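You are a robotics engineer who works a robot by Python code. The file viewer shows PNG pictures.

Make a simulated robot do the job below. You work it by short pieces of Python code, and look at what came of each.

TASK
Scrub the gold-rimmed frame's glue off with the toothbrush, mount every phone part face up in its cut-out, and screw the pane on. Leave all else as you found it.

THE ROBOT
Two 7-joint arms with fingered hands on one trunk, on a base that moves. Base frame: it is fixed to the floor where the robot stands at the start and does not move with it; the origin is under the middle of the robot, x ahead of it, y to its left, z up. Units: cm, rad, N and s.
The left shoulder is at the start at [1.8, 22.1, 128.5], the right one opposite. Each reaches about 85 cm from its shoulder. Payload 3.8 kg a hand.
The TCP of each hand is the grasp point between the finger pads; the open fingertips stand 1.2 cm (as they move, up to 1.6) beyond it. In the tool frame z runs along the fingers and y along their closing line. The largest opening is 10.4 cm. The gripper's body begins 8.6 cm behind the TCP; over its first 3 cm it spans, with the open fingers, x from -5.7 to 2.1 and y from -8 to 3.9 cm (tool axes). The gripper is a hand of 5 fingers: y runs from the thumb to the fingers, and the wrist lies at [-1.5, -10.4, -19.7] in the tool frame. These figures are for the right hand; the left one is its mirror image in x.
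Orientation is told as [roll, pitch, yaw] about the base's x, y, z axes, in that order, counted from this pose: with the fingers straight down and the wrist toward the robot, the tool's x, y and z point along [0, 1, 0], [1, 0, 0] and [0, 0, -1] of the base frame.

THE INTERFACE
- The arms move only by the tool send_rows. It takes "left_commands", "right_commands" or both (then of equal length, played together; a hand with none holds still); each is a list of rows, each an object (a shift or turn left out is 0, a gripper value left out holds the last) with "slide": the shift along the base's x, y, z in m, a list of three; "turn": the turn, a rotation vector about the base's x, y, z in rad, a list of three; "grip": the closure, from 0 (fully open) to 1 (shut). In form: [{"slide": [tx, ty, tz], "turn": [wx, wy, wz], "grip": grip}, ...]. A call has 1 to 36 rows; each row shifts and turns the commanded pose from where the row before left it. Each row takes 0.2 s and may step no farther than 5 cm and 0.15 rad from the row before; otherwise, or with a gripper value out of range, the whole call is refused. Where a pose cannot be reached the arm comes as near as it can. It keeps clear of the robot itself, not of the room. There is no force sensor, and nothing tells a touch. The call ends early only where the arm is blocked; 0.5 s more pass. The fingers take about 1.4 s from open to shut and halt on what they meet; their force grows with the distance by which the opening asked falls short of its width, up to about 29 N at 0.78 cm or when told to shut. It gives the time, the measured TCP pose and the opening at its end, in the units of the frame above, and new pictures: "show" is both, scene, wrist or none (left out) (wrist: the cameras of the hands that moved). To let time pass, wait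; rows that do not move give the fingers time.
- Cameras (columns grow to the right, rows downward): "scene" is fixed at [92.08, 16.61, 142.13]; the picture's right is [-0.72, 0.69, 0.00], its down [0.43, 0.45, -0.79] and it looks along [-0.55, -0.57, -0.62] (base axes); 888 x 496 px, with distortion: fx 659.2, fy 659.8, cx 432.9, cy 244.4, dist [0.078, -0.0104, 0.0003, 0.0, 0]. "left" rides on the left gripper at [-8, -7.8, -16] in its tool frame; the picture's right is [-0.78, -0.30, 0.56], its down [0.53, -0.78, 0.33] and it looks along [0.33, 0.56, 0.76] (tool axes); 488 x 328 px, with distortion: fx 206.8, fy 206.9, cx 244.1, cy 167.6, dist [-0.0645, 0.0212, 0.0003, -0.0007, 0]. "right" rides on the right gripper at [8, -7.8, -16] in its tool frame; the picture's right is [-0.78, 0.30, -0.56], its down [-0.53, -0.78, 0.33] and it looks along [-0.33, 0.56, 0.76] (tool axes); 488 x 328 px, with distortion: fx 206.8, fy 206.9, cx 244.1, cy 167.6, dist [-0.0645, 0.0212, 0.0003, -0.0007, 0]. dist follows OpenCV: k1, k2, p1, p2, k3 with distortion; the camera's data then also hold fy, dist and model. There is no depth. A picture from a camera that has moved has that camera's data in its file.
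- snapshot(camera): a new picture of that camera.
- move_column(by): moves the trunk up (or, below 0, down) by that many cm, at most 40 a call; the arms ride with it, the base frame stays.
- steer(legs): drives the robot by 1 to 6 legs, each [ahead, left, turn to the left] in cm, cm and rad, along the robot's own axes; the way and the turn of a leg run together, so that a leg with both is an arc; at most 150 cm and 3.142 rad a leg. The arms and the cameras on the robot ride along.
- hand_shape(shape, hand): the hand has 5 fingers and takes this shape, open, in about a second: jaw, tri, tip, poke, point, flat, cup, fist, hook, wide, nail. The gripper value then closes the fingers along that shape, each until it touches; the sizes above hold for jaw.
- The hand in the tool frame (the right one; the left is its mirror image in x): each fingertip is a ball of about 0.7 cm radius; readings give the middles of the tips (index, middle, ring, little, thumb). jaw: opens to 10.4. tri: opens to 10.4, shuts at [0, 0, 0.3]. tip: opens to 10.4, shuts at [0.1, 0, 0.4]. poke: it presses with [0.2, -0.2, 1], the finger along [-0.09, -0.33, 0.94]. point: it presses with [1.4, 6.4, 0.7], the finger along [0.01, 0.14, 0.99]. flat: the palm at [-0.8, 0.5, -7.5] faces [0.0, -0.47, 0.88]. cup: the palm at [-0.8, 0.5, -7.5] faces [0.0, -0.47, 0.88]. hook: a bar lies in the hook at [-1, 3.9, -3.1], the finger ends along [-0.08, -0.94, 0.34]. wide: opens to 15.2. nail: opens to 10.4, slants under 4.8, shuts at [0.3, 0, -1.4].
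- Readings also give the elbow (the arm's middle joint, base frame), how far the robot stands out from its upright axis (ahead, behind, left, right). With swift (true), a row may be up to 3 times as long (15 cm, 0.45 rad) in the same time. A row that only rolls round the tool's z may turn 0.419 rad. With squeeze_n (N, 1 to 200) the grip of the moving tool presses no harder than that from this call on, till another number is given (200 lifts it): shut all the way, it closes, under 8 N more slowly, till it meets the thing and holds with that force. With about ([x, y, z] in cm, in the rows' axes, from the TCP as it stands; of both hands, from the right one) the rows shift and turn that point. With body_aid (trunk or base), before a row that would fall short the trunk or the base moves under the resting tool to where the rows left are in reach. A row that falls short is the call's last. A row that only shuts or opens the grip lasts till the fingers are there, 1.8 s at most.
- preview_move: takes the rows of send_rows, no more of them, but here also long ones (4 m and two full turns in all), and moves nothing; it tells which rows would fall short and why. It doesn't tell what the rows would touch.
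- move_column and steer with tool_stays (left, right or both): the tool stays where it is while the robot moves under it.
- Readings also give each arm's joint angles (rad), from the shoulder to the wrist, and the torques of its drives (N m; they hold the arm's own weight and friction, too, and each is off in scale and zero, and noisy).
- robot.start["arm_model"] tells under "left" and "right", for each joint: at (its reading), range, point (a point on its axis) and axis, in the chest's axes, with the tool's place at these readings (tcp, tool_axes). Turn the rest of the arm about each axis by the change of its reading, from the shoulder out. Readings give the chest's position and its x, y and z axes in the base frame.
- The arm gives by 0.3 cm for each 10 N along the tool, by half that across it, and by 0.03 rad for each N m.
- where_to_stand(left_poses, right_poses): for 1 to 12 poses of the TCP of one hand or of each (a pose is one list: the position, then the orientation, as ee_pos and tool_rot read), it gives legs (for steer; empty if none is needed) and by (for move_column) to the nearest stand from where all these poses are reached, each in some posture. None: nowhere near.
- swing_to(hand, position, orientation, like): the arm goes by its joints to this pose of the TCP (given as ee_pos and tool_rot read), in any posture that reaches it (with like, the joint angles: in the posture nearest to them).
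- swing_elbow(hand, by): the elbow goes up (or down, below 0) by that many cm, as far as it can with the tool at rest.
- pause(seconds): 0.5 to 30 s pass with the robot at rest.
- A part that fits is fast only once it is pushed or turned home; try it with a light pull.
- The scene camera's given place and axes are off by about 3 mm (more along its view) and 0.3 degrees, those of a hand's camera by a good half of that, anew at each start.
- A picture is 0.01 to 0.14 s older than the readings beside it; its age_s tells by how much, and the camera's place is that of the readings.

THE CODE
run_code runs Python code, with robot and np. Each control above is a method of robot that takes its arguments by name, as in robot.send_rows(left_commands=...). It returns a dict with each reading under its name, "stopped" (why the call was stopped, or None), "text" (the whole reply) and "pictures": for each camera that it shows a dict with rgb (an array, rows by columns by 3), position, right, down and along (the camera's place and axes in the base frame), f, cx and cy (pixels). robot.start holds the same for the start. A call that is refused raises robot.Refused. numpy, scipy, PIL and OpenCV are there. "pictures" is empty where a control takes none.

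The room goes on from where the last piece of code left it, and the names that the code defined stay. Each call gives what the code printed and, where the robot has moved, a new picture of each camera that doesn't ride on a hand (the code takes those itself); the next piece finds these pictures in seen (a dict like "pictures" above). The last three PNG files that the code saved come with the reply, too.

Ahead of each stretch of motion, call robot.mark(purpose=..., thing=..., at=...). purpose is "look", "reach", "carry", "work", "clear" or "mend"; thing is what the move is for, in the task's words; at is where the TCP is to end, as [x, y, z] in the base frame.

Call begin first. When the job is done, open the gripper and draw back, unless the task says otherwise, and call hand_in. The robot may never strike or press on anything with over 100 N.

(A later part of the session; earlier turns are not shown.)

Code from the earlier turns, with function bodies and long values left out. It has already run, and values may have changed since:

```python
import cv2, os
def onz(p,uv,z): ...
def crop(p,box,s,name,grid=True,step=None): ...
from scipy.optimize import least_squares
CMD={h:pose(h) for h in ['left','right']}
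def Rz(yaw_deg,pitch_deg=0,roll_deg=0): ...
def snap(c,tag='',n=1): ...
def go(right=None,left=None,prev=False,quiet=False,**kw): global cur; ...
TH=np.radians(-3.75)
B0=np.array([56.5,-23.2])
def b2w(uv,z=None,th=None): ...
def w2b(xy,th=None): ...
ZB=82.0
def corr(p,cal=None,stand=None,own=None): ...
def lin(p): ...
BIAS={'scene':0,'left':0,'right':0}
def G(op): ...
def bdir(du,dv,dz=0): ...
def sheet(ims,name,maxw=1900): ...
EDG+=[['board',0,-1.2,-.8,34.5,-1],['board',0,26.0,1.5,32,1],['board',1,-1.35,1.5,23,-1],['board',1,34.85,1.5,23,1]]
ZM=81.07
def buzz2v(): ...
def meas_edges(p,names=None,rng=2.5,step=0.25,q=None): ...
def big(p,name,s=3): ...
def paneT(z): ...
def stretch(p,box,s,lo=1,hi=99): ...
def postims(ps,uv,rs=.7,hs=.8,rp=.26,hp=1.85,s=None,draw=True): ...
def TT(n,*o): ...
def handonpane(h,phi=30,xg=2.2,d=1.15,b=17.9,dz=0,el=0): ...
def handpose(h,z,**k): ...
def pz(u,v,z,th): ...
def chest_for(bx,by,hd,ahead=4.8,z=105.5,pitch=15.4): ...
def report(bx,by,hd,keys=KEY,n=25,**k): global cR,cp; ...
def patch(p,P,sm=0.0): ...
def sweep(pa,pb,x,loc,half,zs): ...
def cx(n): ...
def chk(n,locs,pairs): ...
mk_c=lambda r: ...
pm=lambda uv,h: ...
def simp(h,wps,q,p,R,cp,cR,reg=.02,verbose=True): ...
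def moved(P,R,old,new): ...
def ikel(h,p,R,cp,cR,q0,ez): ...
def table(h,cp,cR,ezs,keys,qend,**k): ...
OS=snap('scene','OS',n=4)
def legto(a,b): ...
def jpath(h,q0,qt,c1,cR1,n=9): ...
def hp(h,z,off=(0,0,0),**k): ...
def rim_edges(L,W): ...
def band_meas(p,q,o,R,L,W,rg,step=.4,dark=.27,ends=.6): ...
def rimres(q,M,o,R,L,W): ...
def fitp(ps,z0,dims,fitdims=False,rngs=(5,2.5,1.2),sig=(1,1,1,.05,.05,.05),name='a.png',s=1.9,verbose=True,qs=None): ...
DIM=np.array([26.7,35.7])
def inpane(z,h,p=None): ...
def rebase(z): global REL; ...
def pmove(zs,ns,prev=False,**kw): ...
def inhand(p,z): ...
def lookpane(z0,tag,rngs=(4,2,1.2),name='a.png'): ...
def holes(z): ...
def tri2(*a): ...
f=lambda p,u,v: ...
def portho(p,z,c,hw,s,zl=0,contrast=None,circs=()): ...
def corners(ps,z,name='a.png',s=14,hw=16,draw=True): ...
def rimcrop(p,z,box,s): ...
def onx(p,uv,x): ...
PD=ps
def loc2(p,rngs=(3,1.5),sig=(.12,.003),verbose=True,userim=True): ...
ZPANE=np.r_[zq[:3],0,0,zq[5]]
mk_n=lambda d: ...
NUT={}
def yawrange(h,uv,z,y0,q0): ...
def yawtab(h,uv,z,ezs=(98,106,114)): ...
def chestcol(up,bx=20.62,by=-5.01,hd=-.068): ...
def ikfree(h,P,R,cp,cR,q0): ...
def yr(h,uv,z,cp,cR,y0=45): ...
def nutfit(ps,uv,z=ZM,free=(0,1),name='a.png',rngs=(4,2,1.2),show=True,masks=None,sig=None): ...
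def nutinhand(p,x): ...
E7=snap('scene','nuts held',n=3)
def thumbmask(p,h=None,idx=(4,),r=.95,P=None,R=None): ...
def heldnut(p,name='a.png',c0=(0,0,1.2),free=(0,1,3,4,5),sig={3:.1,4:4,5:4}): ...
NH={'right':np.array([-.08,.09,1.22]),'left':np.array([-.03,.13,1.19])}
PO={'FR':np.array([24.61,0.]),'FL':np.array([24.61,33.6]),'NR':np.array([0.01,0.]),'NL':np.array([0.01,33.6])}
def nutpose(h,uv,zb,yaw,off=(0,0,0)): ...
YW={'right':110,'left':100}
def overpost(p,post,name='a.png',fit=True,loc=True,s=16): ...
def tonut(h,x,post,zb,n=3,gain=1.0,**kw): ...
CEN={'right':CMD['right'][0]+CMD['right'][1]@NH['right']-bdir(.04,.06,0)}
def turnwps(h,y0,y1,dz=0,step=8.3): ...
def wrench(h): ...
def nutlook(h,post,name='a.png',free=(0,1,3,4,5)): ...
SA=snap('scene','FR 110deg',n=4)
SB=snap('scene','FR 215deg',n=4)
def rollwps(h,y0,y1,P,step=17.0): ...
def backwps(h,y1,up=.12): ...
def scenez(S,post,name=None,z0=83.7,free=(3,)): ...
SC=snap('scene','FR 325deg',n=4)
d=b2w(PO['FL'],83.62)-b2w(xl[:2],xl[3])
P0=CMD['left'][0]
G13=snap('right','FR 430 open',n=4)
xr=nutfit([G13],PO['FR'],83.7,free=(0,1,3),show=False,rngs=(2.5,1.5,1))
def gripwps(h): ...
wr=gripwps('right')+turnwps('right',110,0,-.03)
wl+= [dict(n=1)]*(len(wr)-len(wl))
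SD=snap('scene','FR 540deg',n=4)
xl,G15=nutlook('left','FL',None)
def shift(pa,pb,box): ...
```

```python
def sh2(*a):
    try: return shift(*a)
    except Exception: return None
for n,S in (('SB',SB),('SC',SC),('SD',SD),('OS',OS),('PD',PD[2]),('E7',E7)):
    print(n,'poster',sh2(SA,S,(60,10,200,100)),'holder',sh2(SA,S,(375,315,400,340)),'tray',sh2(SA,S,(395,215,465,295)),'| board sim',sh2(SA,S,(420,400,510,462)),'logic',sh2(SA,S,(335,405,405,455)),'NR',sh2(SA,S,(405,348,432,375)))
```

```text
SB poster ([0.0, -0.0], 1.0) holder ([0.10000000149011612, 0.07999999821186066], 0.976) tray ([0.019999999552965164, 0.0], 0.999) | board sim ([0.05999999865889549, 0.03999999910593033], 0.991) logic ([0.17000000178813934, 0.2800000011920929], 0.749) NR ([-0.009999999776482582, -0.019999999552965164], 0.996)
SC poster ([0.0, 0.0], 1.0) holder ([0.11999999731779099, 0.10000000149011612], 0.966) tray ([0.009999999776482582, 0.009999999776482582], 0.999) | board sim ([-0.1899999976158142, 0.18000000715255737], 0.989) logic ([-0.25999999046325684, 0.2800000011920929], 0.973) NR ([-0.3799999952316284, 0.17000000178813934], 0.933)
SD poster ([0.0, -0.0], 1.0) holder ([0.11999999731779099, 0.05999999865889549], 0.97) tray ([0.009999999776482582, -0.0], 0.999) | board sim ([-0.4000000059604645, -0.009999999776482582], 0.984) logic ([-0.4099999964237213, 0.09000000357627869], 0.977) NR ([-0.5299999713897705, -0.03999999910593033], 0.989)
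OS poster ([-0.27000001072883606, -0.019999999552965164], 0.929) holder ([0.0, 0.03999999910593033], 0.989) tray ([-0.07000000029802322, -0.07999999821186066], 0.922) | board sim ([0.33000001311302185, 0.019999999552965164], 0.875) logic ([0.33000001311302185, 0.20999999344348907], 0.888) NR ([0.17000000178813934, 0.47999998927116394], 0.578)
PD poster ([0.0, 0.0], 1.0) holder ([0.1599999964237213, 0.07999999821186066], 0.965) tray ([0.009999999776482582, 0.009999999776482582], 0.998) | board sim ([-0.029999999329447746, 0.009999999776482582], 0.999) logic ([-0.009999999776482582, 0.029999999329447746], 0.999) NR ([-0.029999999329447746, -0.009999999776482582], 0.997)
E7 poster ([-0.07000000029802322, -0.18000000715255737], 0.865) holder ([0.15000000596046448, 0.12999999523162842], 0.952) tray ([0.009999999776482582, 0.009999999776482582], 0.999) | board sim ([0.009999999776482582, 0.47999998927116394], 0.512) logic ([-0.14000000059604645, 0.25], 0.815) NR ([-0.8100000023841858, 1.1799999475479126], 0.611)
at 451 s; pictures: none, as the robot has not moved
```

```python
def scenez(S,post,name=None,z0=83.7,free=(3,)):
    S['own']=OS['own'].copy();loc2(S,sig=(.1,.0005));return nutfit([S],PO[post],z0,free=free,name=name,show=bool(name),rngs=(2.5,1.5,1))
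for S in (SA,SC,SD): scenez(S,'FR')
CEN['right'][2]-=.0
wr=backwps('right',110);wl=backwps('left',100)
go(right=wr,left=wl)
def opennut(h,post,name=None):
    p=snap(h,post+' open',n=4);loc2(p)
    x=nutfit([p],PO[post],83.7,free=(3,),show=bool(name),name=name,rngs=(2.5,1.5,1),masks={0:thumbmask(p,r=.8)});print('  in hand',nutinhand(p,x),wrench(h));return x,p
xr,G16=opennut('right','FR');xl,G17=opennut('left','FL','a.png')
```

```text
loc scene 138 53 res 0.08 0.15 [-0.04  0.02  0.04] [0.04 0.02 0.05]
fit [24.61   0.     0.    83.828  0.     0.     1.17   2.12 ] res [(23, 0.08)]
loc scene 136 57 res 0.10 0.13 [-0.06  0.02  0.03] [0.02 0.02 0.01]
fit [24.61   0.     0.    83.764  0.     0.     1.17   2.12 ] res [(27, 0.11)]
loc scene 137 59 res 0.10 0.13 [-0.06  0.04  0.04] [0.03 0.02 0.02]
fit [24.61   0.     0.    83.702  0.     0.     1.17   2.12 ] res [(25, 0.1)]
right t 456.0 pos [ 81.18 -25.21  84.69] err [ 0.31 -0.12  0.09] rpy [  0.1   0.  110. ] open 2.2 elbow [53.83, -41.5, 105.22] q [1.902, 0.508, -1.688, 0.883, 2.311, -1.573, -1.628] chest [25.59, -5.48, 105.26]
left t 456.0 pos [83.48  8.31 84.65] err [-0.05 -0.09  0.19] rpy [ -0.1  -0.2 100. ] open 2.32 elbow [59.29, 18.66, 111.08] q [2.145, 0.239, -2.105, 1.101, 1.684, -1.857, 2.529] chest [25.59, -5.48, 105.26]
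loc right 322 86 res 0.09 0.11 [-0.   -0.07 -0.07] [-0.01  0.11  0.02]
fit [24.61  0.    0.   83.72  0.    0.    1.17  2.12] res [(11, 0.12)]
  in hand [-0.04  0.19  1.03] ([16.61, -0.14, 6.22, -0.71, 0.74, -0.14, -0.02], [[0.84, 1.88, 0.37], [-0.83, 1.98, 0.38], [-0.03, -1.9, 0.34]])
loc left 50 8 res 0.08 0.12 [-0.1   0.08  0.08] [-0.09 -0.01  0.01]
fit [24.61  33.6    0.    83.802  0.     0.     1.17   2.12 ] res [(22, 0.13)]
  in hand [-0.02  0.16  1.02] ([16.52, 0.08, 4.97, -3.42, -0.3, -0.21, -0.09], [[-0.91, 1.95, 0.37], [0.95, 1.94, 0.39], [0.02, -2.11, 0.25]])
at 456 s; pictures: scene, a.png
```

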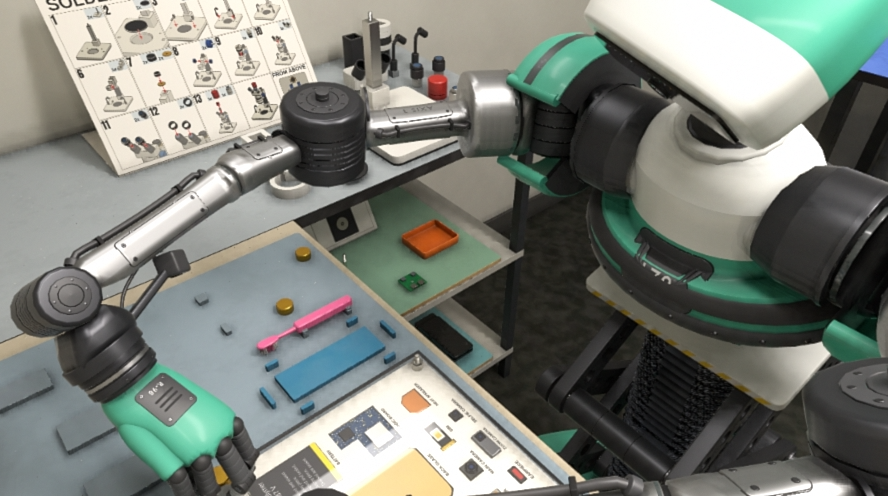

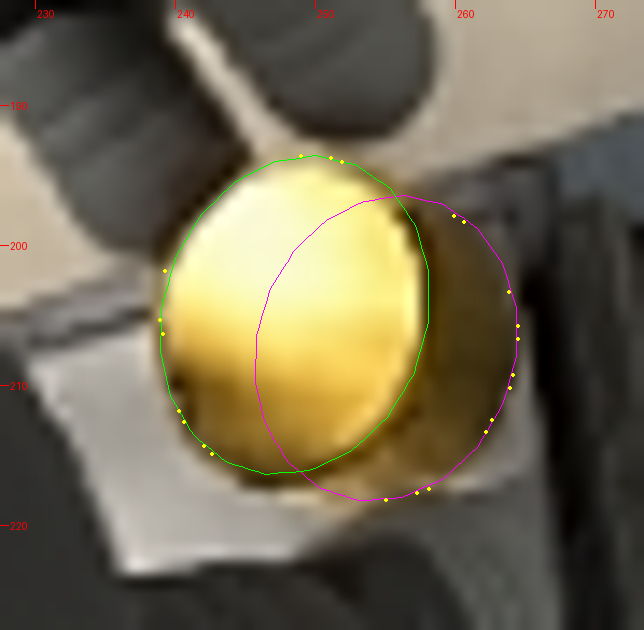

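```python
CEN['right']+=Rz(110)@np.array([.04,.04,0])+[0,0,.02]
wr=gripwps('right')+turnwps('right',110,0,0);wl=gripwps('left')+turnwps('left',100,-5,-.01)
wl+= [dict(n=1)]*(len(wr)-len(wl))
go(right=wr,left=wl)
print(wrench('right'),wrench('left'))
SE=snap('scene','FR 755deg',n=4);scenez(SE,'FR')
go(right=turnwps('right',0,-105,0),left=turnwps('left',-5,-105,-.01))
print(wrench('right'),wrench('left'))
xl,G18=nutlook('left','FL',None,free=(0,1,3))
```

```text
right t 460.2 pos [ 80.91 -24.99  84.69] err [ 0.14 -0.18  0.07] rpy [ 0.3  0.1 -0.1] open 1.37 elbow [47.28, -48.22, 112.94] q [2.313, 0.785, -2.138, 1.826, 1.244, -0.909, 1.126] chest [25.47, -5.49, 105.22]
left t 460.2 pos [83.4   8.56 84.75] err [-0.04  0.03  0.3 ] rpy [ 0.2 -0.1 -4.8] open 1.39 elbow [52.05, 34.42, 113.13] q [2.34, 0.824, -2.175, 1.834, 1.232, -0.918, 1.143] chest [25.47, -5.49, 105.22]
([13.4, -2.94, 9.22, -1.87, -0.5, 0.89, 0.11], [[0.86, 1.32, 0.33], [-0.92, 1.45, 0.35], [-0.05, -1.49, 0.36]]) ([12.86, -2.64, 7.62, -2.85, -0.47, 0.51, 0.05], [[-0.88, 1.44, 0.39], [0.83, 1.49, 0.44], [0.02, -1.45, 0.28]])
loc scene 132 60 res 0.09 0.12 [-0.06  0.04  0.04] [0.04 0.03 0.03]
fit [24.61  0.    0.   83.64  0.    0.    1.17  2.12] res [(25, 0.1)]
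right t 463.3 pos [ 81.13 -24.77  84.69] err [0.11 0.07 0.07] rpy [   0.3    0.2 -105.2] open 1.37 elbow [56.1, -33.12, 110.96] q [2.117, 0.204, -2.044, 1.093, 1.641, -1.874, 2.525] chest [25.63, -5.55, 105.21]
left t 463.3 pos [83.44  8.61 84.55] err [-0.14  0.02  0.11] rpy [   0.3   -0.3 -105.3] open 1.4 elbow [56.98, 29.99, 105.54] q [1.923, 0.66, -1.71, 1.049, 2.316, -1.415, -1.452] chest [25.63, -5.55, 105.21]
([17.25, -0.09, 6.43, -3.51, -0.64, -0.41, 0.08], [[0.86, 1.32, 0.33], [-0.9, 1.44, 0.39], [0.09, -1.33, 0.26]]) ([15.79, -2.58, 6.37, -0.2, 0.78, 0.12, -0.04], [[-0.88, 1.44, 0.39], [0.74, 1.51, 0.41], [0.02, -1.45, 0.28]])
loc left 307 124 res 0.11 0.09 [-0.06 -0.12  0.05] [-0.15  0.02  0.1 ]
fit [24.637 33.465  0.    83.636  0.     0.     1.17   2.12 ] res [(27, 0.09)]
  in hand [0.08 0.16 1.13] axis in tool deg [-0.2 -0.4]
  off [ 0.03 -0.13] tcp z 84.76 ([15.79, -2.58, 6.37, -0.2, 0.78, 0.12, -0.04], [[-0.88, 1.44, 0.39], [0.74, 1.51, 0.41], [0.02, -1.45, 0.28]])
at 463 s; pictures: scene
```

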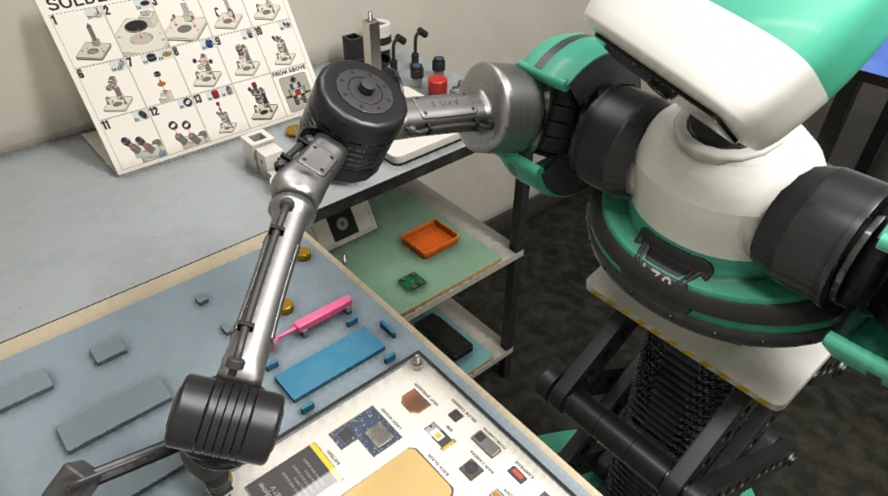

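```python
def regrip(hs,Y):
    w={h:backwps(h,Y[h]) for h in hs};n=max(len(v) for v in w.values())
    for h in hs: w[h]=w[h][:-1]+[dict(n=1)]*(n-len(w[h]))+w[h][-1:]+gripwps(h)
    return w
Y0={'right':110,'left':100}
w=regrip(('right','left'),Y0)
go(right=w['right'],left=w['left'],quiet=True)
go(right=turnwps('right',110,0,0),left=turnwps('left',100,-5,0))
print(wrench('right'),wrench('left'))
SF=snap('scene','FR 970deg',n=4);scenez(SF,'FR')
```

```text
right t 471.8 pos [ 80.88 -24.88  84.76] err [ 0.11 -0.07  0.14] rpy [ 0.2 -0.2  0.1] open 1.95 elbow [46.91, -48.03, 113.27] q [2.335, 0.778, -2.161, 1.833, 1.248, -0.899, 1.134] chest [25.56, -5.49, 105.31]
left t 471.8 pos [83.43  8.53 84.66] err [-0.01  0.    0.22] rpy [-0.2 -0.3 -5. ] open 1.97 elbow [52.19, 35.11, 112.56] q [2.32, 0.843, -2.145, 1.84, 1.22, -0.927, 1.133] chest [25.56, -5.49, 105.31]
([14.05, -2.2, 8.92, -3.4, -0.88, 0.44, -0.02], [[0.89, 1.53, 0.17], [-0.89, 1.53, 0.24], [0.03, -1.4, 0.26]]) ([13.95, -2.4, 7.79, -3.04, -0.56, 0.69, 0.06], [[-0.88, 1.52, 0.32], [0.86, 1.5, 0.25], [0.0, -1.45, 0.19]])
loc scene 140 59 res 0.11 0.12 [-0.09  0.03  0.04] [0.02 0.02 0.  ]
fit [24.61   0.     0.    83.576  0.     0.     1.17   2.12 ] res [(22, 0.09)]
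at 472 s; pictures: scene
```

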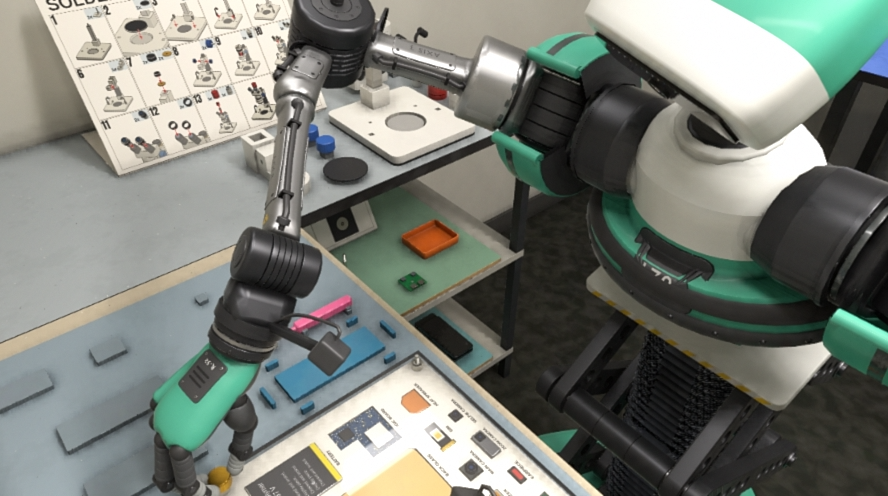

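```python
go(right=turnwps('right',0,-105,0),left=turnwps('left',-5,-105,0))
print(wrench('right'),wrench('left'))
xl,G19=nutlook('left','FL',None,free=(0,1,3));G20=snap('right','FR 1075',n=4)
sheet([crop(G20,(205,175,270,235),13,'/tmp/x.bmp'),crop(G19,(222,175,287,235),13,'/tmp/x.bmp')],'a.png')
```

```text
right t 474.9 pos [ 81.27 -24.81  84.75] err [0.25 0.03 0.13] rpy [   0.     0.3 -105.5] open 1.94 elbow [55.93, -32.79, 111.18] q [2.14, 0.195, -2.077, 1.087, 1.679, -1.861, 2.52] chest [25.72, -5.46, 104.92]
left t 474.9 pos [83.64  8.68 84.62] err [0.06 0.09 0.18] rpy [  -0.1   -0.2 -105.1] open 1.97 elbow [56.79, 29.83, 105.82] q [1.923, 0.656, -1.7, 1.044, 2.307, -1.426, -1.445] chest [25.72, -5.46, 104.92]
([16.29, 0.97, 4.98, -3.22, -0.5, -1.13, -0.08], [[0.81, 1.5, 0.24], [-0.95, 1.52, 0.29], [0.03, -1.4, 0.26]]) ([17.3, -1.99, 6.87, -0.09, 1.03, 0.25, 0.06], [[-0.84, 1.43, 0.28], [0.86, 1.5, 0.25], [0.0, -1.45, 0.19]])
loc left 301 126 res 0.09 0.09 [-0.09  0.22  0.06] [-0.02  0.05  0.04]
fit [24.636 33.48   0.    83.597  0.     0.     1.17   2.12 ] res [(27, 0.11)]
  in hand [0.07 0.2  1.13] axis in tool deg [ 0.1 -0.3]
  off [ 0.03 -0.12] tcp z 84.72 ([17.3, -1.99, 6.87, -0.09, 1.03, 0.25, 0.06], [[-0.84, 1.43, 0.28], [0.86, 1.5, 0.25], [0.0, -1.45, 0.19]])
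at 475 s; pictures: scene, a.png
```

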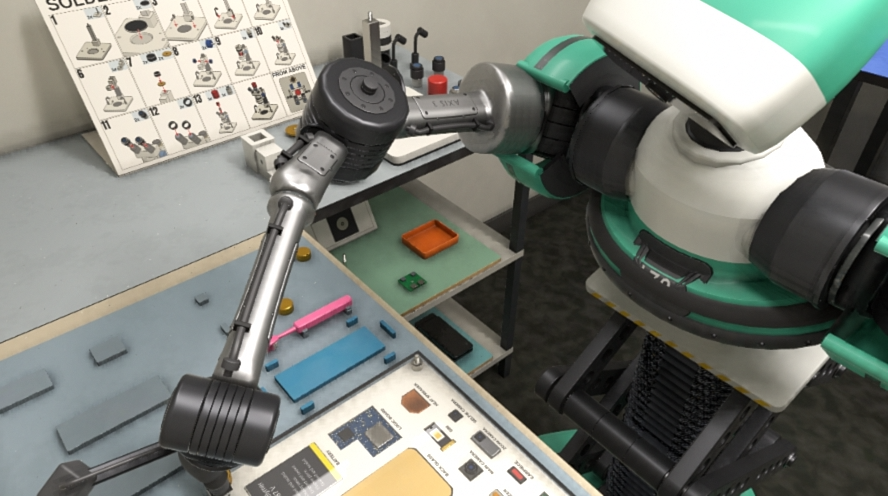

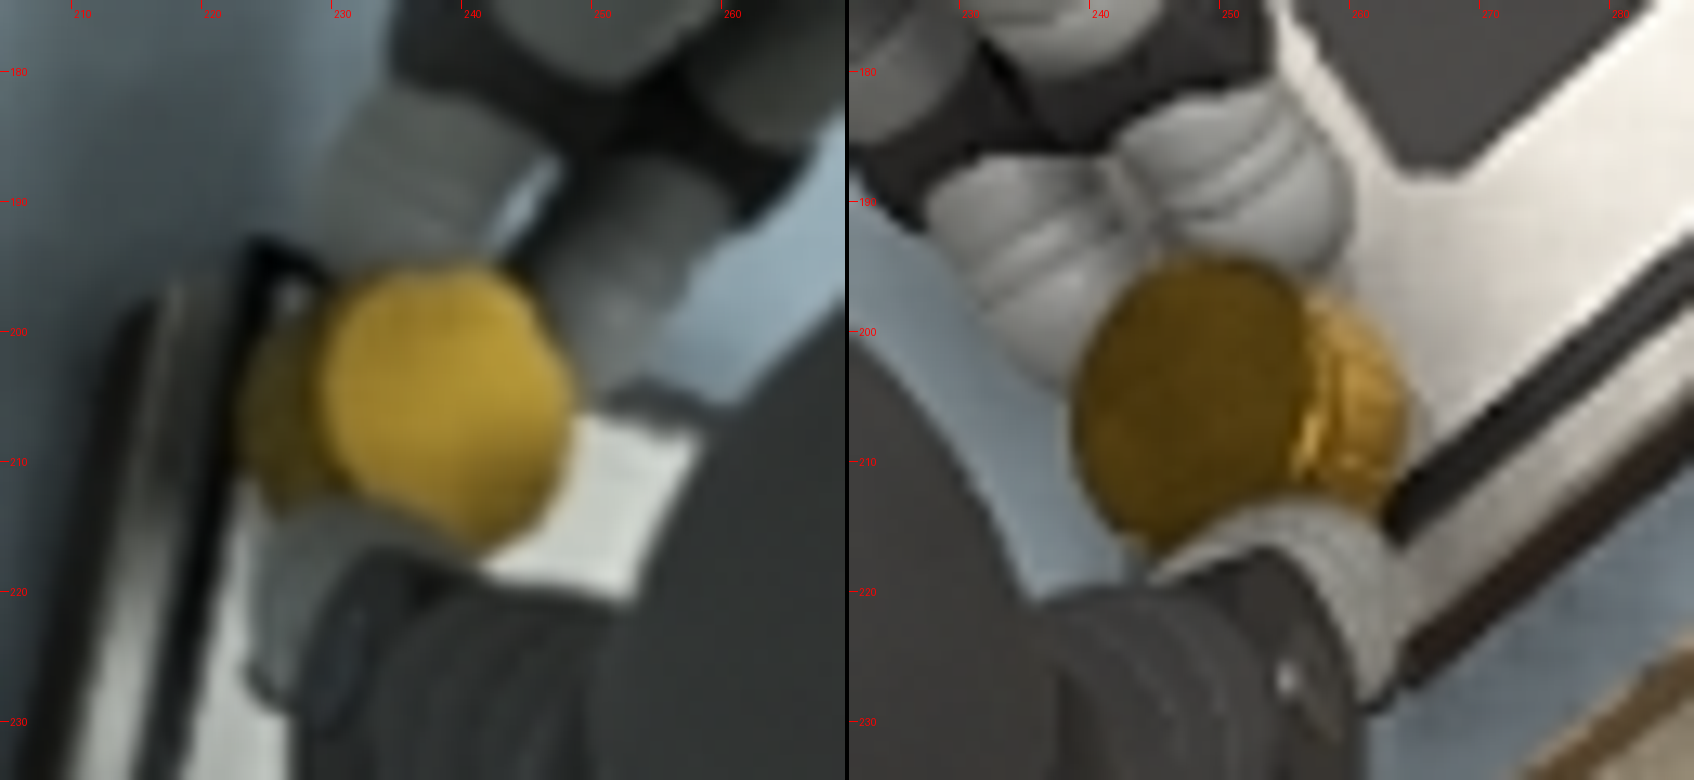

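```python
go(right=backwps('right',110),left=backwps('left',100)[:-1]+[dict(n=0+1)]*0+[dict(p=CEN['left']-Rz(100)@NH['left'],n=2,g0=G(3.3),g=G(2.4))],quiet=True)
xr,G21=opennut('right','FR');xl,G22=opennut('left','FL')
wr=gripwps('right')+turnwps('right',110,0,0);wl=gripwps('left')+turnwps('left',100,-5,0)
wl+= [dict(n=1)]*(len(wr)-len(wl))
go(right=wr,left=wl)
print(wrench('right'),wrench('left'))
SG=snap('scene','FR 1185deg',n=4);scenez(SG,'FR')
sheet([crop(SF,(195,455,250,496),16,'/tmp/x.bmp'),crop(SG,(195,455,250,496),16,'/tmp/x.bmp')],'a.png')
```

```text
loc right 320 103 res 0.13 0.07 [-0.12  0.17  0.06] [-0.06  0.09  0.16]
fit [24.61  0.    0.   83.63  0.    0.    1.17  2.12] res [(19, 0.12)]
  in hand [-0.15  0.    1.16] ([16.21, -0.25, 6.53, -0.85, 0.77, 0.0, 0.0], [[0.94, 1.92, 0.4], [-0.9, 1.89, 0.35], [0.0, -2.06, 0.31]])
loc left 56 10 res 0.10 0.13 [-0.14  0.08  0.03] [-0.04 -0.01  0.22]
fit [24.61  33.6    0.    83.758  0.     0.     1.17   2.12 ] res [(12, 0.14)]
  in hand [-0.1   0.27  1.1 ] ([15.01, -0.48, 4.8, -2.99, -0.01, 0.03, -0.02], [[-0.84, 1.93, 0.43], [0.77, 1.93, 0.42], [0.07, -1.97, 0.3]])
right t 484.6 pos [ 81.05 -24.41  84.77] err [0.28 0.4  0.15] rpy [ 0.2 -0.3 -0.1] open 1.21 elbow [47.21, -47.86, 113.17] q [2.327, 0.777, -2.147, 1.833, 1.239, -0.908, 1.141] chest [25.56, -5.39, 105.17]
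left t 484.6 pos [83.53  8.32 84.68] err [ 0.09 -0.21  0.24] rpy [-0.1 -0.3 -5.2] open 1.4 elbow [51.84, 34.48, 113.09] q [2.344, 0.824, -2.173, 1.836, 1.232, -0.915, 1.141] chest [25.56, -5.39, 105.17]
([14.45, 1.22, 6.13, -5.22, -1.29, -1.48, -0.24], [[0.8, 0.77, 0.21], [-0.92, 1.61, 0.44], [0.63, -0.92, 0.2]]) ([11.01, -2.41, 5.84, -1.96, -0.39, 0.44, -0.11], [[-0.76, 1.43, 0.44], [0.9, 1.46, 0.37], [0.1, -1.48, 0.35]])
loc scene 137 58 res 0.10 0.08 [-0.16  0.09  0.09] [0.13 0.03 0.13]
fit [24.61   0.     0.    83.573  0.     0.     1.17   2.12 ] res [(15, 0.11)]
at 485 s; pictures: scene, a.png
```

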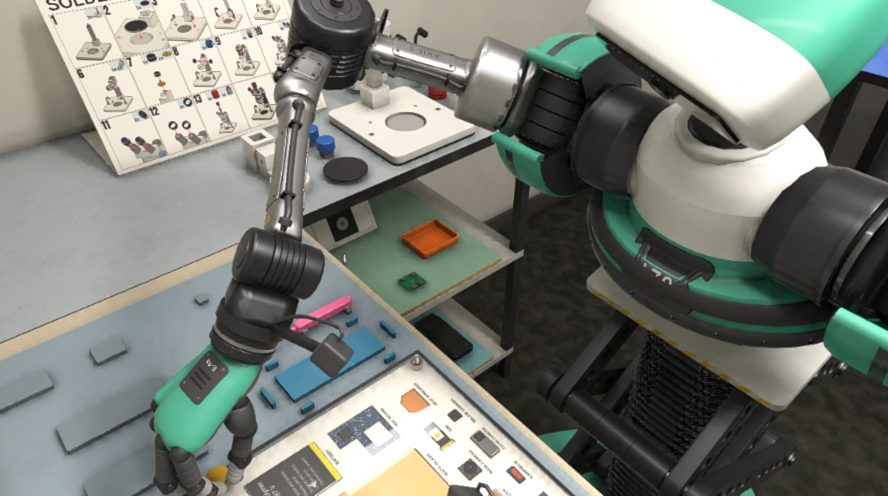

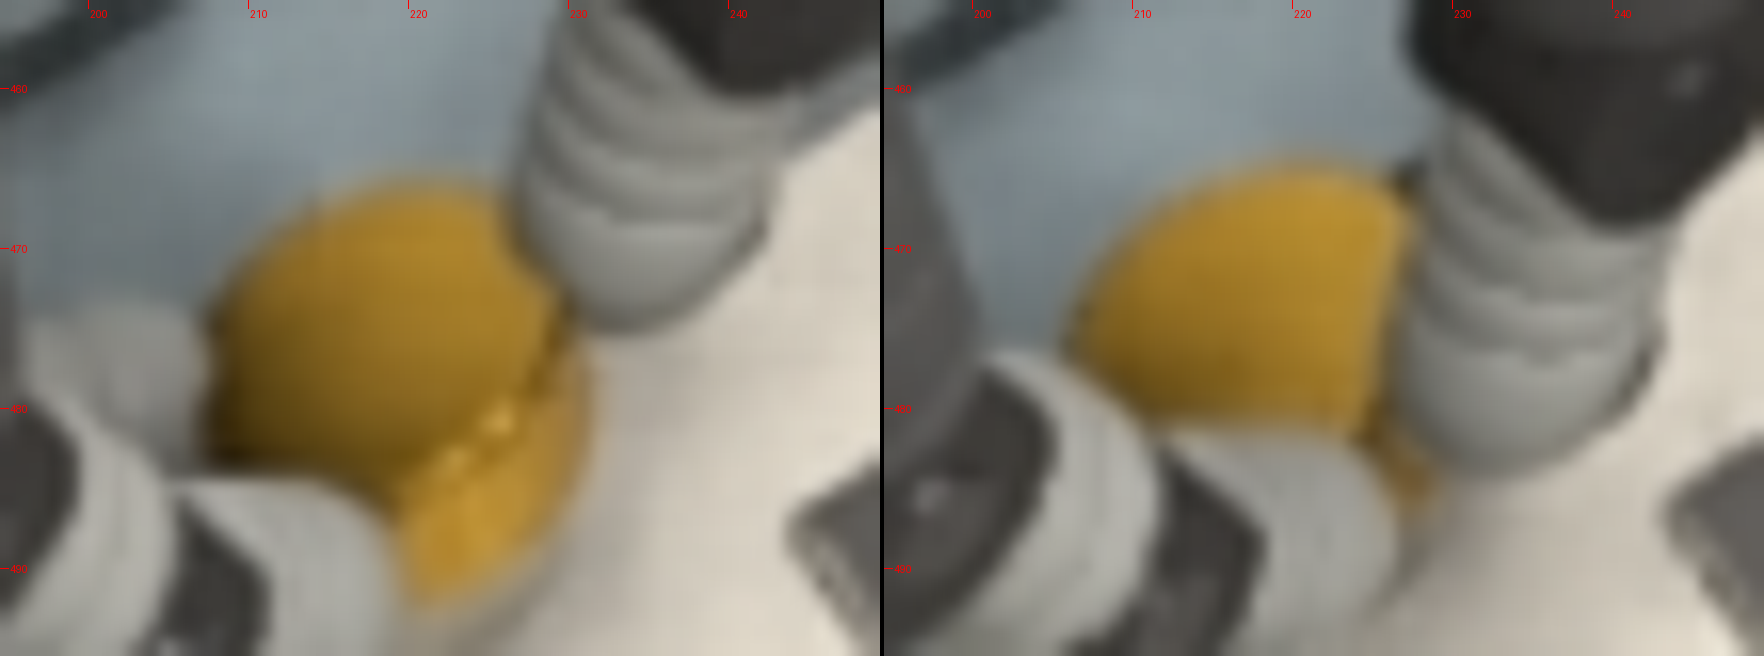

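```python
go(right=[dict(n=2,g0=G(2.0),g=G(3.2)),dict(n=2),dict(n=2,g0=G(3.2),g=G(2.5))],left=turnwps('left',-5,-105,0))
print(wrench('left'))
xl,G23=nutlook('left','FL',None,free=(0,1,3))
SH=snap('scene','FR open',n=4);scenez(SH,'FR','a.png')
G24=snap('right','FR open',n=4);G24['own']=np.zeros(6)
x=nutfit([G24],PO['FR'],83.58,free=(0,1),name='b.png',rngs=(4,2,1));print(nutinhand(G24,x),wrench('right'))
```

```text
right t 487.8 pos [ 80.83 -24.78  84.81] err [0.06 0.03 0.19] rpy [-0.2 -0.1 -0.4] open 2.55 elbow [47.3, -48.13, 112.97] q [2.327, 0.78, -2.147, 1.831, 1.243, -0.916, 1.136] chest [25.5, -5.5, 105.18]
left t 487.8 pos [83.56  8.55 84.49] err [-0.02 -0.04  0.05] rpy [   0.1   -0.5 -104.9] open 1.12 elbow [57.0, 29.83, 105.69] q [1.939, 0.654, -1.744, 1.045, 2.344, -1.405, -1.457] chest [25.5, -5.5, 105.18]
([14.8, -2.72, 5.55, 0.46, 0.9, 0.2, 0.0], [[-0.74, 1.05, 0.34], [0.92, 1.21, 0.28], [0.02, -1.13, 0.21]])
loc left 303 124 res 0.13 0.11 [-0.11  0.29  0.21] [-0.06  0.11  0.27]
fit [24.699 33.704  0.    83.512  0.     0.     1.17   2.12 ] res [(7, 0.08)]
  in hand [0.23 0.02 1.19] axis in tool deg [-0.  -0.5]
  off [0.09 0.1 ] tcp z 84.71 ([14.8, -2.72, 5.55, 0.46, 0.9, 0.2, 0.0], [[-0.74, 1.05, 0.34], [0.92, 1.21, 0.28], [0.02, -1.13, 0.21]])
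loc scene 134 58 res 0.09 0.10 [-0.17  0.1   0.08] [0.14 0.03 0.14]
fit [24.61   0.     0.    83.586  0.     0.     1.17   2.12 ] res [(24, 0.11)]
fit [24.791 -0.418  0.    83.58   0.     0.     1.17   2.12 ] res [(30, 0.1)]
[-0.4   0.13  1.36] ([13.23, -1.34, 8.19, -2.41, -0.52, 0.37, -0.05], [[0.8, 2.08, 0.39], [-0.92, 1.89, 0.39], [-0.07, -2.13, 0.3]])
at 488 s; pictures: scene, a.png, b.png
```

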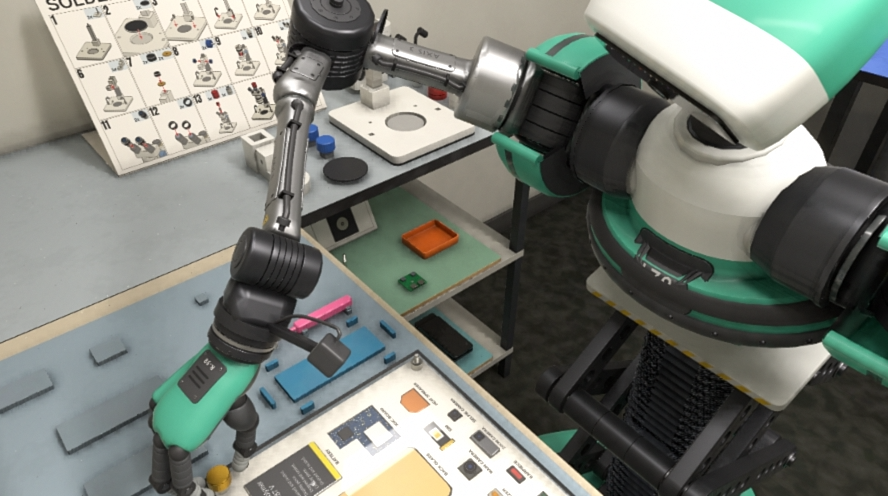

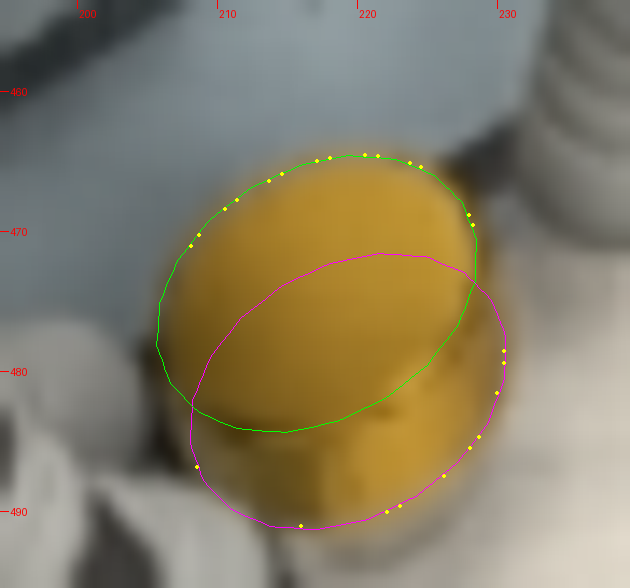

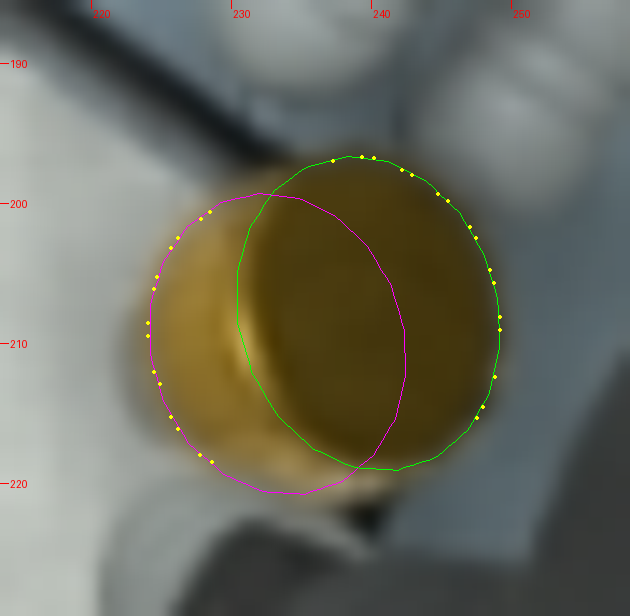

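```python
G25=snap('right','x',n=1)
sheet([crop(G19,(222,175,287,235),14,'/tmp/x.bmp'),crop(G23,(222,175,287,235),14,'/tmp/x.bmp')],'a.png')
x=nutfit([G24],PO['FR'],83.58,free=(0,1,3),show=False,rngs=(4,2,1));print(nutinhand(G24,x))
loc2(G24,rngs=(4,2,1.5));x=nutfit([G24],PO['FR'],83.58,free=(0,1),show=False,rngs=(4,2,1));print(nutinhand(G24,x))
big(G24,'b.png',2)
```

```text
fit [24.733 -0.374  0.    83.69   0.     0.     1.17   2.12 ] res [(32, 0.08)]
[-0.36  0.08  1.25]
loc right 13 2 res 0.08 0.22 [-0.09  0.39 -0.21] [ 0.05 -0.02  0.08]
fit [24.56   0.055  0.    83.58   0.     0.     1.17   2.12 ] res [(33, 0.1)]
[-0.31  0.03  1.15]
at 488 s; pictures: a.png, b.png
```

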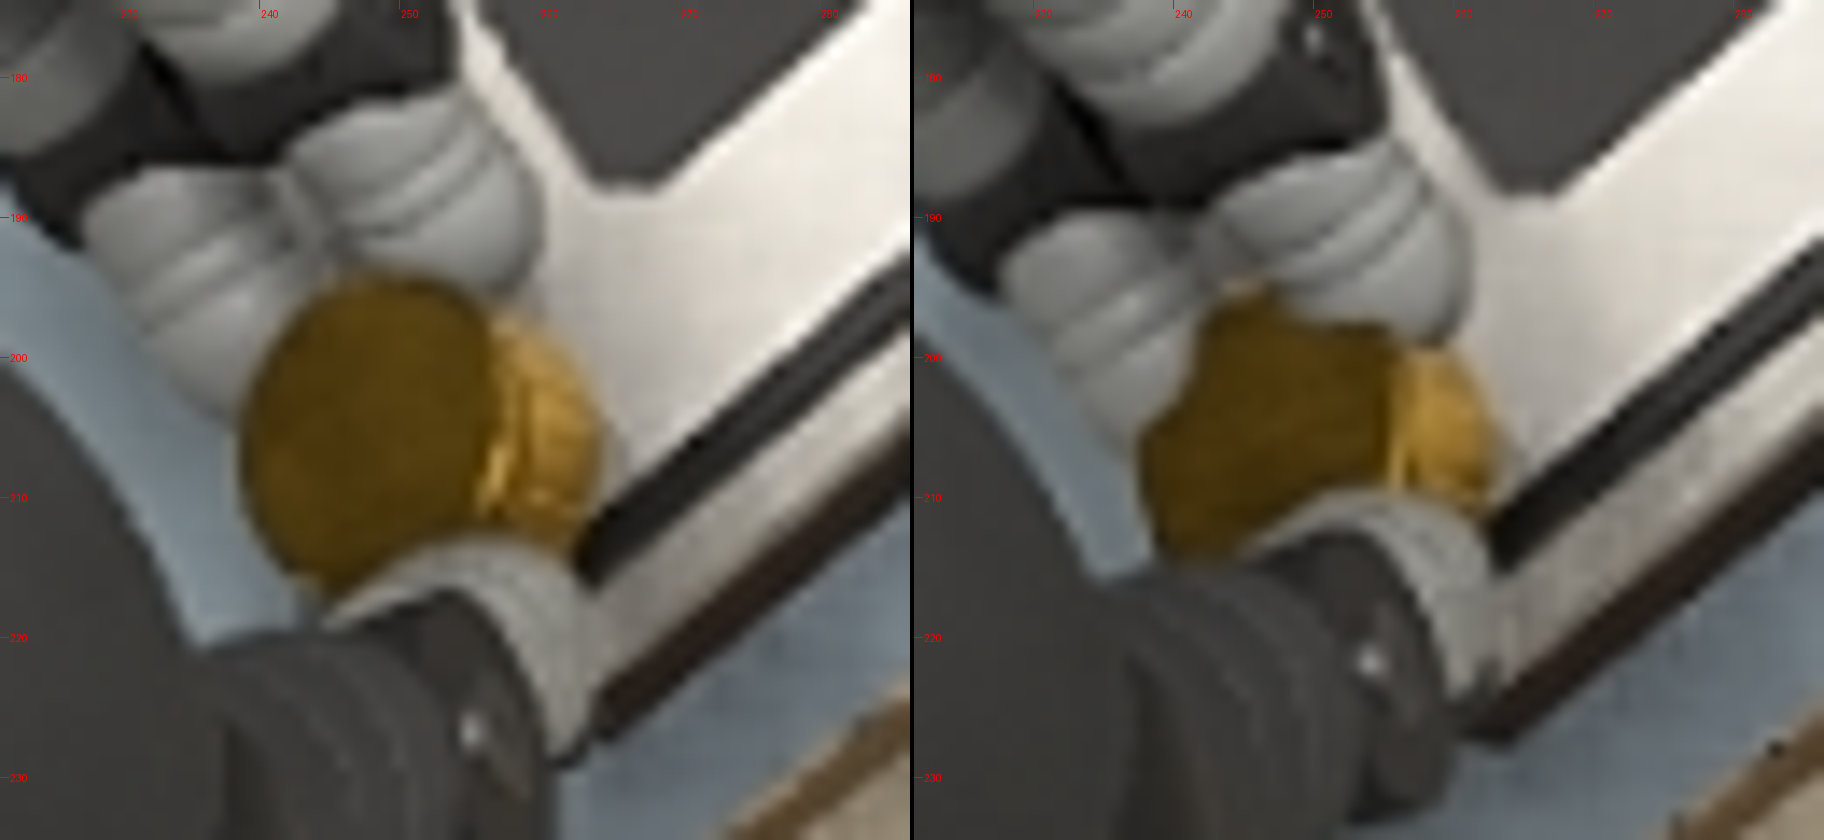

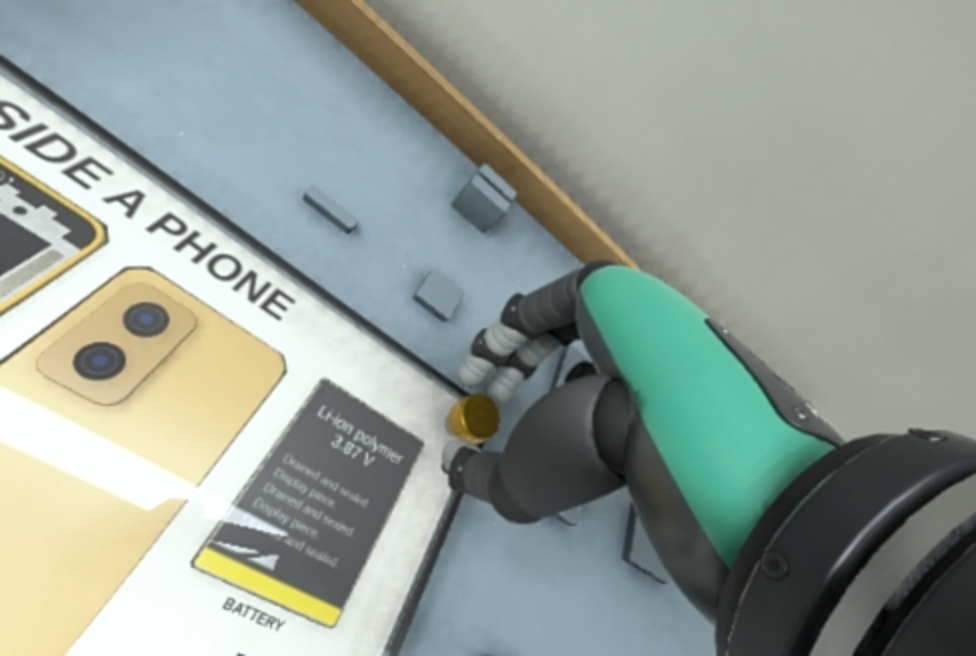

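```python
CEN['right']+=Rz(0)@np.array([-.2,-.05,.04]);YW['right']=0
wl=backwps('left',100)
wr=[dict(p=CEN['right']-Rz(0)@NH['right'],n=2),dict(g=1.0,n=1),dict(n=5)]+turnwps('right',0,-25,0,step=5)
go(right=wr,left=wl,squeeze_n=25)
print(wrench('right'))
SI=snap('scene','FR snug',n=4);scenez(SI,'FR')
xl,G26=opennut('left','FL')
G27=snap('right','FR snug',n=3)
sheet([crop(G27,(205,175,270,235),10,'/tmp/x.bmp'),crop(G26,(222,175,287,235),10,'/tmp/x.bmp'),crop(SI,(195,445,250,496),10,'/tmp/x.bmp')],'a.png')
```

```text
right t 492.3 pos [ 81.03 -24.85  85.05] err [0.25 0.13 0.47] rpy [  0.1   0.2 -25.1] open 0.01 elbow [49.41, -44.91, 114.0] q [2.342, 0.648, -2.142, 1.796, 1.225, -1.183, 1.595] chest [25.75, -5.35, 104.85]
left t 492.3 pos [83.48  8.28 84.72] err [-0.05 -0.12  0.28] rpy [-0.2  0.1 99.9] open 2.18 elbow [59.34, 18.9, 111.02] q [2.161, 0.241, -2.101, 1.112, 1.693, -1.859, 2.532] chest [25.75, -5.35, 104.85]
([11.44, -0.09, 5.03, -2.1, -0.32, -0.74, -0.19], [[0.55, -0.71, -0.19], [-0.93, -0.9, -0.49], [-0.08, 1.89, -1.01]])
loc scene 159 58 res 0.09 0.10 [-0.31  0.65  0.13] [0.24 0.06 1.23]
fit [24.61   0.     0.    83.496  0.     0.     1.17   2.12 ] res [(2, 0.04)]
loc left 41 9 res 0.12 0.08 [-0.35  0.7   0.06] [0.   0.09 1.2 ]
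fit [24.61  33.6    0.    83.545  0.     0.     1.17   2.12 ] res [(9, 0.15)]
  in hand [-0.22 -0.32  1.2 ] ([14.93, 0.31, 4.34, -2.86, -0.2, -0.17, -0.04], [[-0.9, 2.02, 0.46], [0.92, 2.09, 0.48], [0.04, -2.21, 0.43]])
at 492 s; pictures: scene, a.png
```

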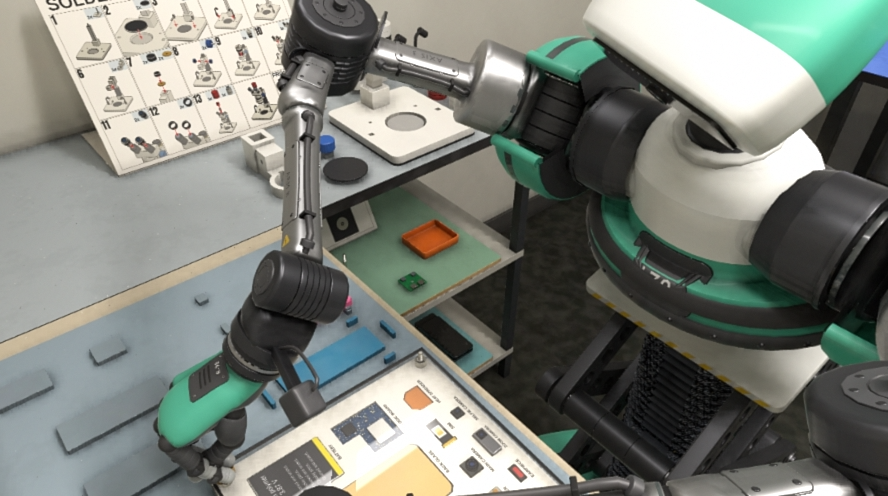

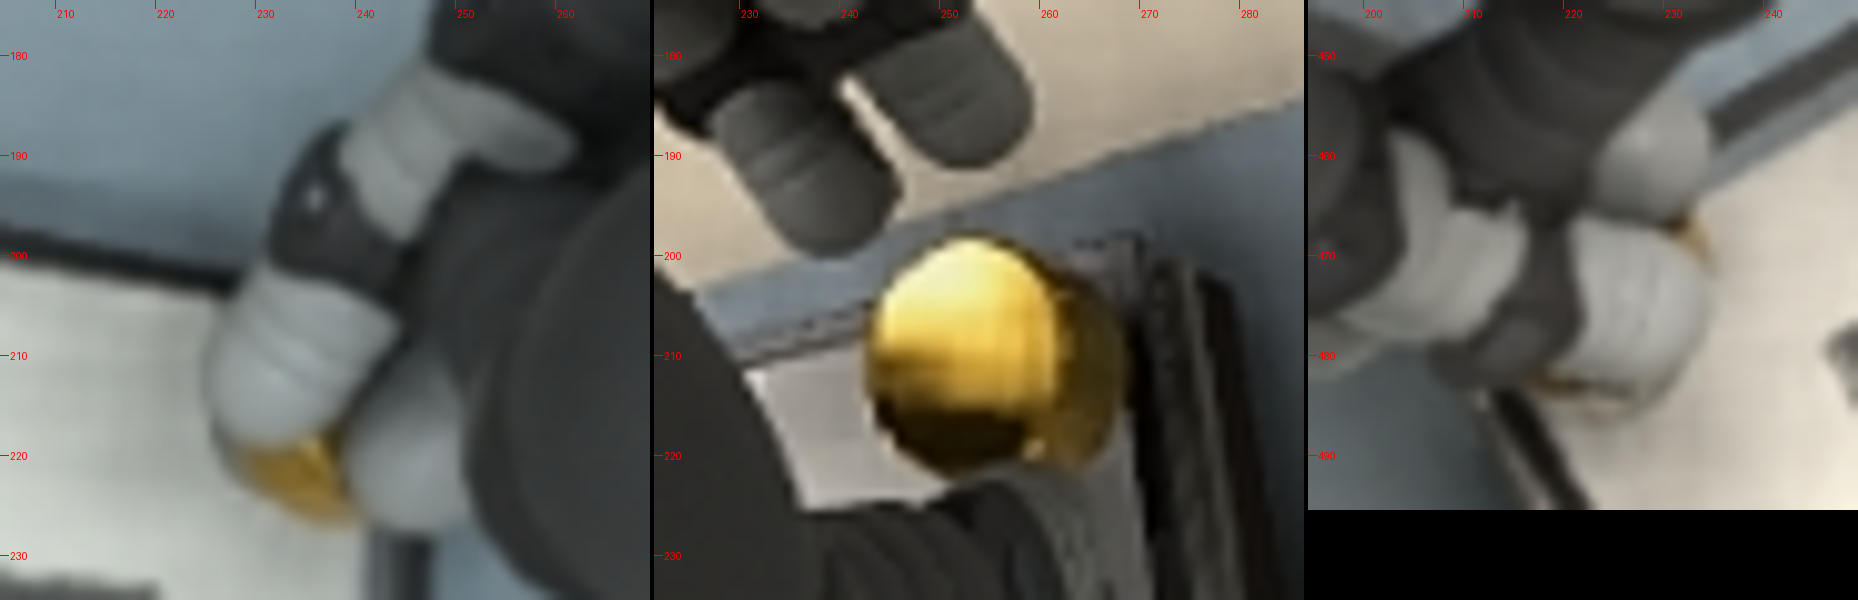

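```python
robot.mark(purpose='clear',thing='cap nut on the far right post',at=list(np.round(CMD['right'][0]+[0,0,3.5],1)))
P=CMD['right'][0]
go(right=[dict(p=P+[0,0,1.3],n=2),dict(p=P+[0,0,3.5],n=2,g=G(3.7)),dict(g=G(3.7),n=1)],squeeze_n=10)
print(wrench('right'))
NUTW={k:b2w(v[:2],ZM) for k,v in NUT.items()};B00,TH0=np.array(B0,float).copy(),float(TH)
SOWN=OS['own'].copy()
def reboard(S,verbose=True):
    global B0,TH
    S['own']=SOWN.copy();q=corr(S)
    ax=np.array([e[1] for e in EDG]);sg=np.array([e[5] for e in EDG]);E0=np.array([e[2] for e in EDG]);isb=np.array([e[0]=='board' for e in EDG])
    for rg in (7,4,2,1.5):
        E=meas_edges(S,[],rng=rg);E=E[~isb[E[:,0].astype(int)]];k=E[:,0].astype(int);M=band_meas(S,q,*paneT(ZPANE),*DIM,rg);Xw=onz(q,E[:,1:3],ZB)
        def res(w):
            global B0,TH
            B0,TH=w[:2].copy(),float(w[2]);b=w2b(Xw)
            return np.r_[(b[np.arange(len(k)),ax[k]]-E0[k])*sg[k]*E[:,3]-BIAS['scene'],rimres(q,M,*paneT(ZPANE),*DIM)]
        so=least_squares(lambda w:np.arcsinh(res(w)/.3),np.r_[B0,TH],x_scale=[.1,.1,.005],loss='soft_l1');r=res(so.x)
    if verbose: print('board',len(E),len(M),'res %.2f'%np.median(np.abs(r)),'shift',np.round(B0-B00,2),'turn deg %.2f'%np.degrees(TH-TH0))
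SJ=snap('scene','after FR',n=4);reboard(SJ)
nutfit([SJ],PO['FR'],83.6,free=(3,),name='a.png',rngs=(2.5,1.5,1))
G28=snap('right','after FR',n=4);loc2(G28);big(G28,'b.png',3)
G29=snap('left','FL open',n=4);loc2(G29);xl=nutfit([G29],PO['FL'],83.65,free=(0,1),name='c.png',rngs=(2.5,1.5,1),masks={0:thumbmask(G29,r=.8)});print(nutinhand(G29,xl))
```

```text
right t 493.8 pos [ 80.93 -25.13  88.28] err [ 0.15 -0.15  0.2 ] rpy [  0.1   0.3 -25.2] open 2.55 elbow [48.82, -45.23, 115.19] q [2.384, 0.665, -2.098, 1.789, 1.283, -1.234, 1.534] chest [25.68, -5.57, 104.79]
([12.9, -1.8, 7.51, -2.94, -0.74, 0.08, 0.0], [[0.87, 2.29, 0.35], [-0.9, 2.43, 0.47], [-0.01, -1.69, 0.21]])
board 156 56 res 0.10 shift [-0.53 -0.1 ] turn deg -1.46
fit [24.61   0.     0.    83.561  0.     0.     1.17   2.12 ] res [(37, 0.11)]
loc right 33 36 res 0.20 0.04 [ 0.02  0.04 -0.15] [ 0.05 -0.07 -0.01]
loc left 49 10 res 0.13 0.12 [ 0.   -0.02  0.21] [-0.02 -0.01  0.05]
fit [24.614 33.575  0.    83.65   0.     0.     1.17   2.12 ] res [(18, 0.1)]
[-0.21 -0.29  1.19]
at 494 s; pictures: scene, a.png, b.png, c.png
```

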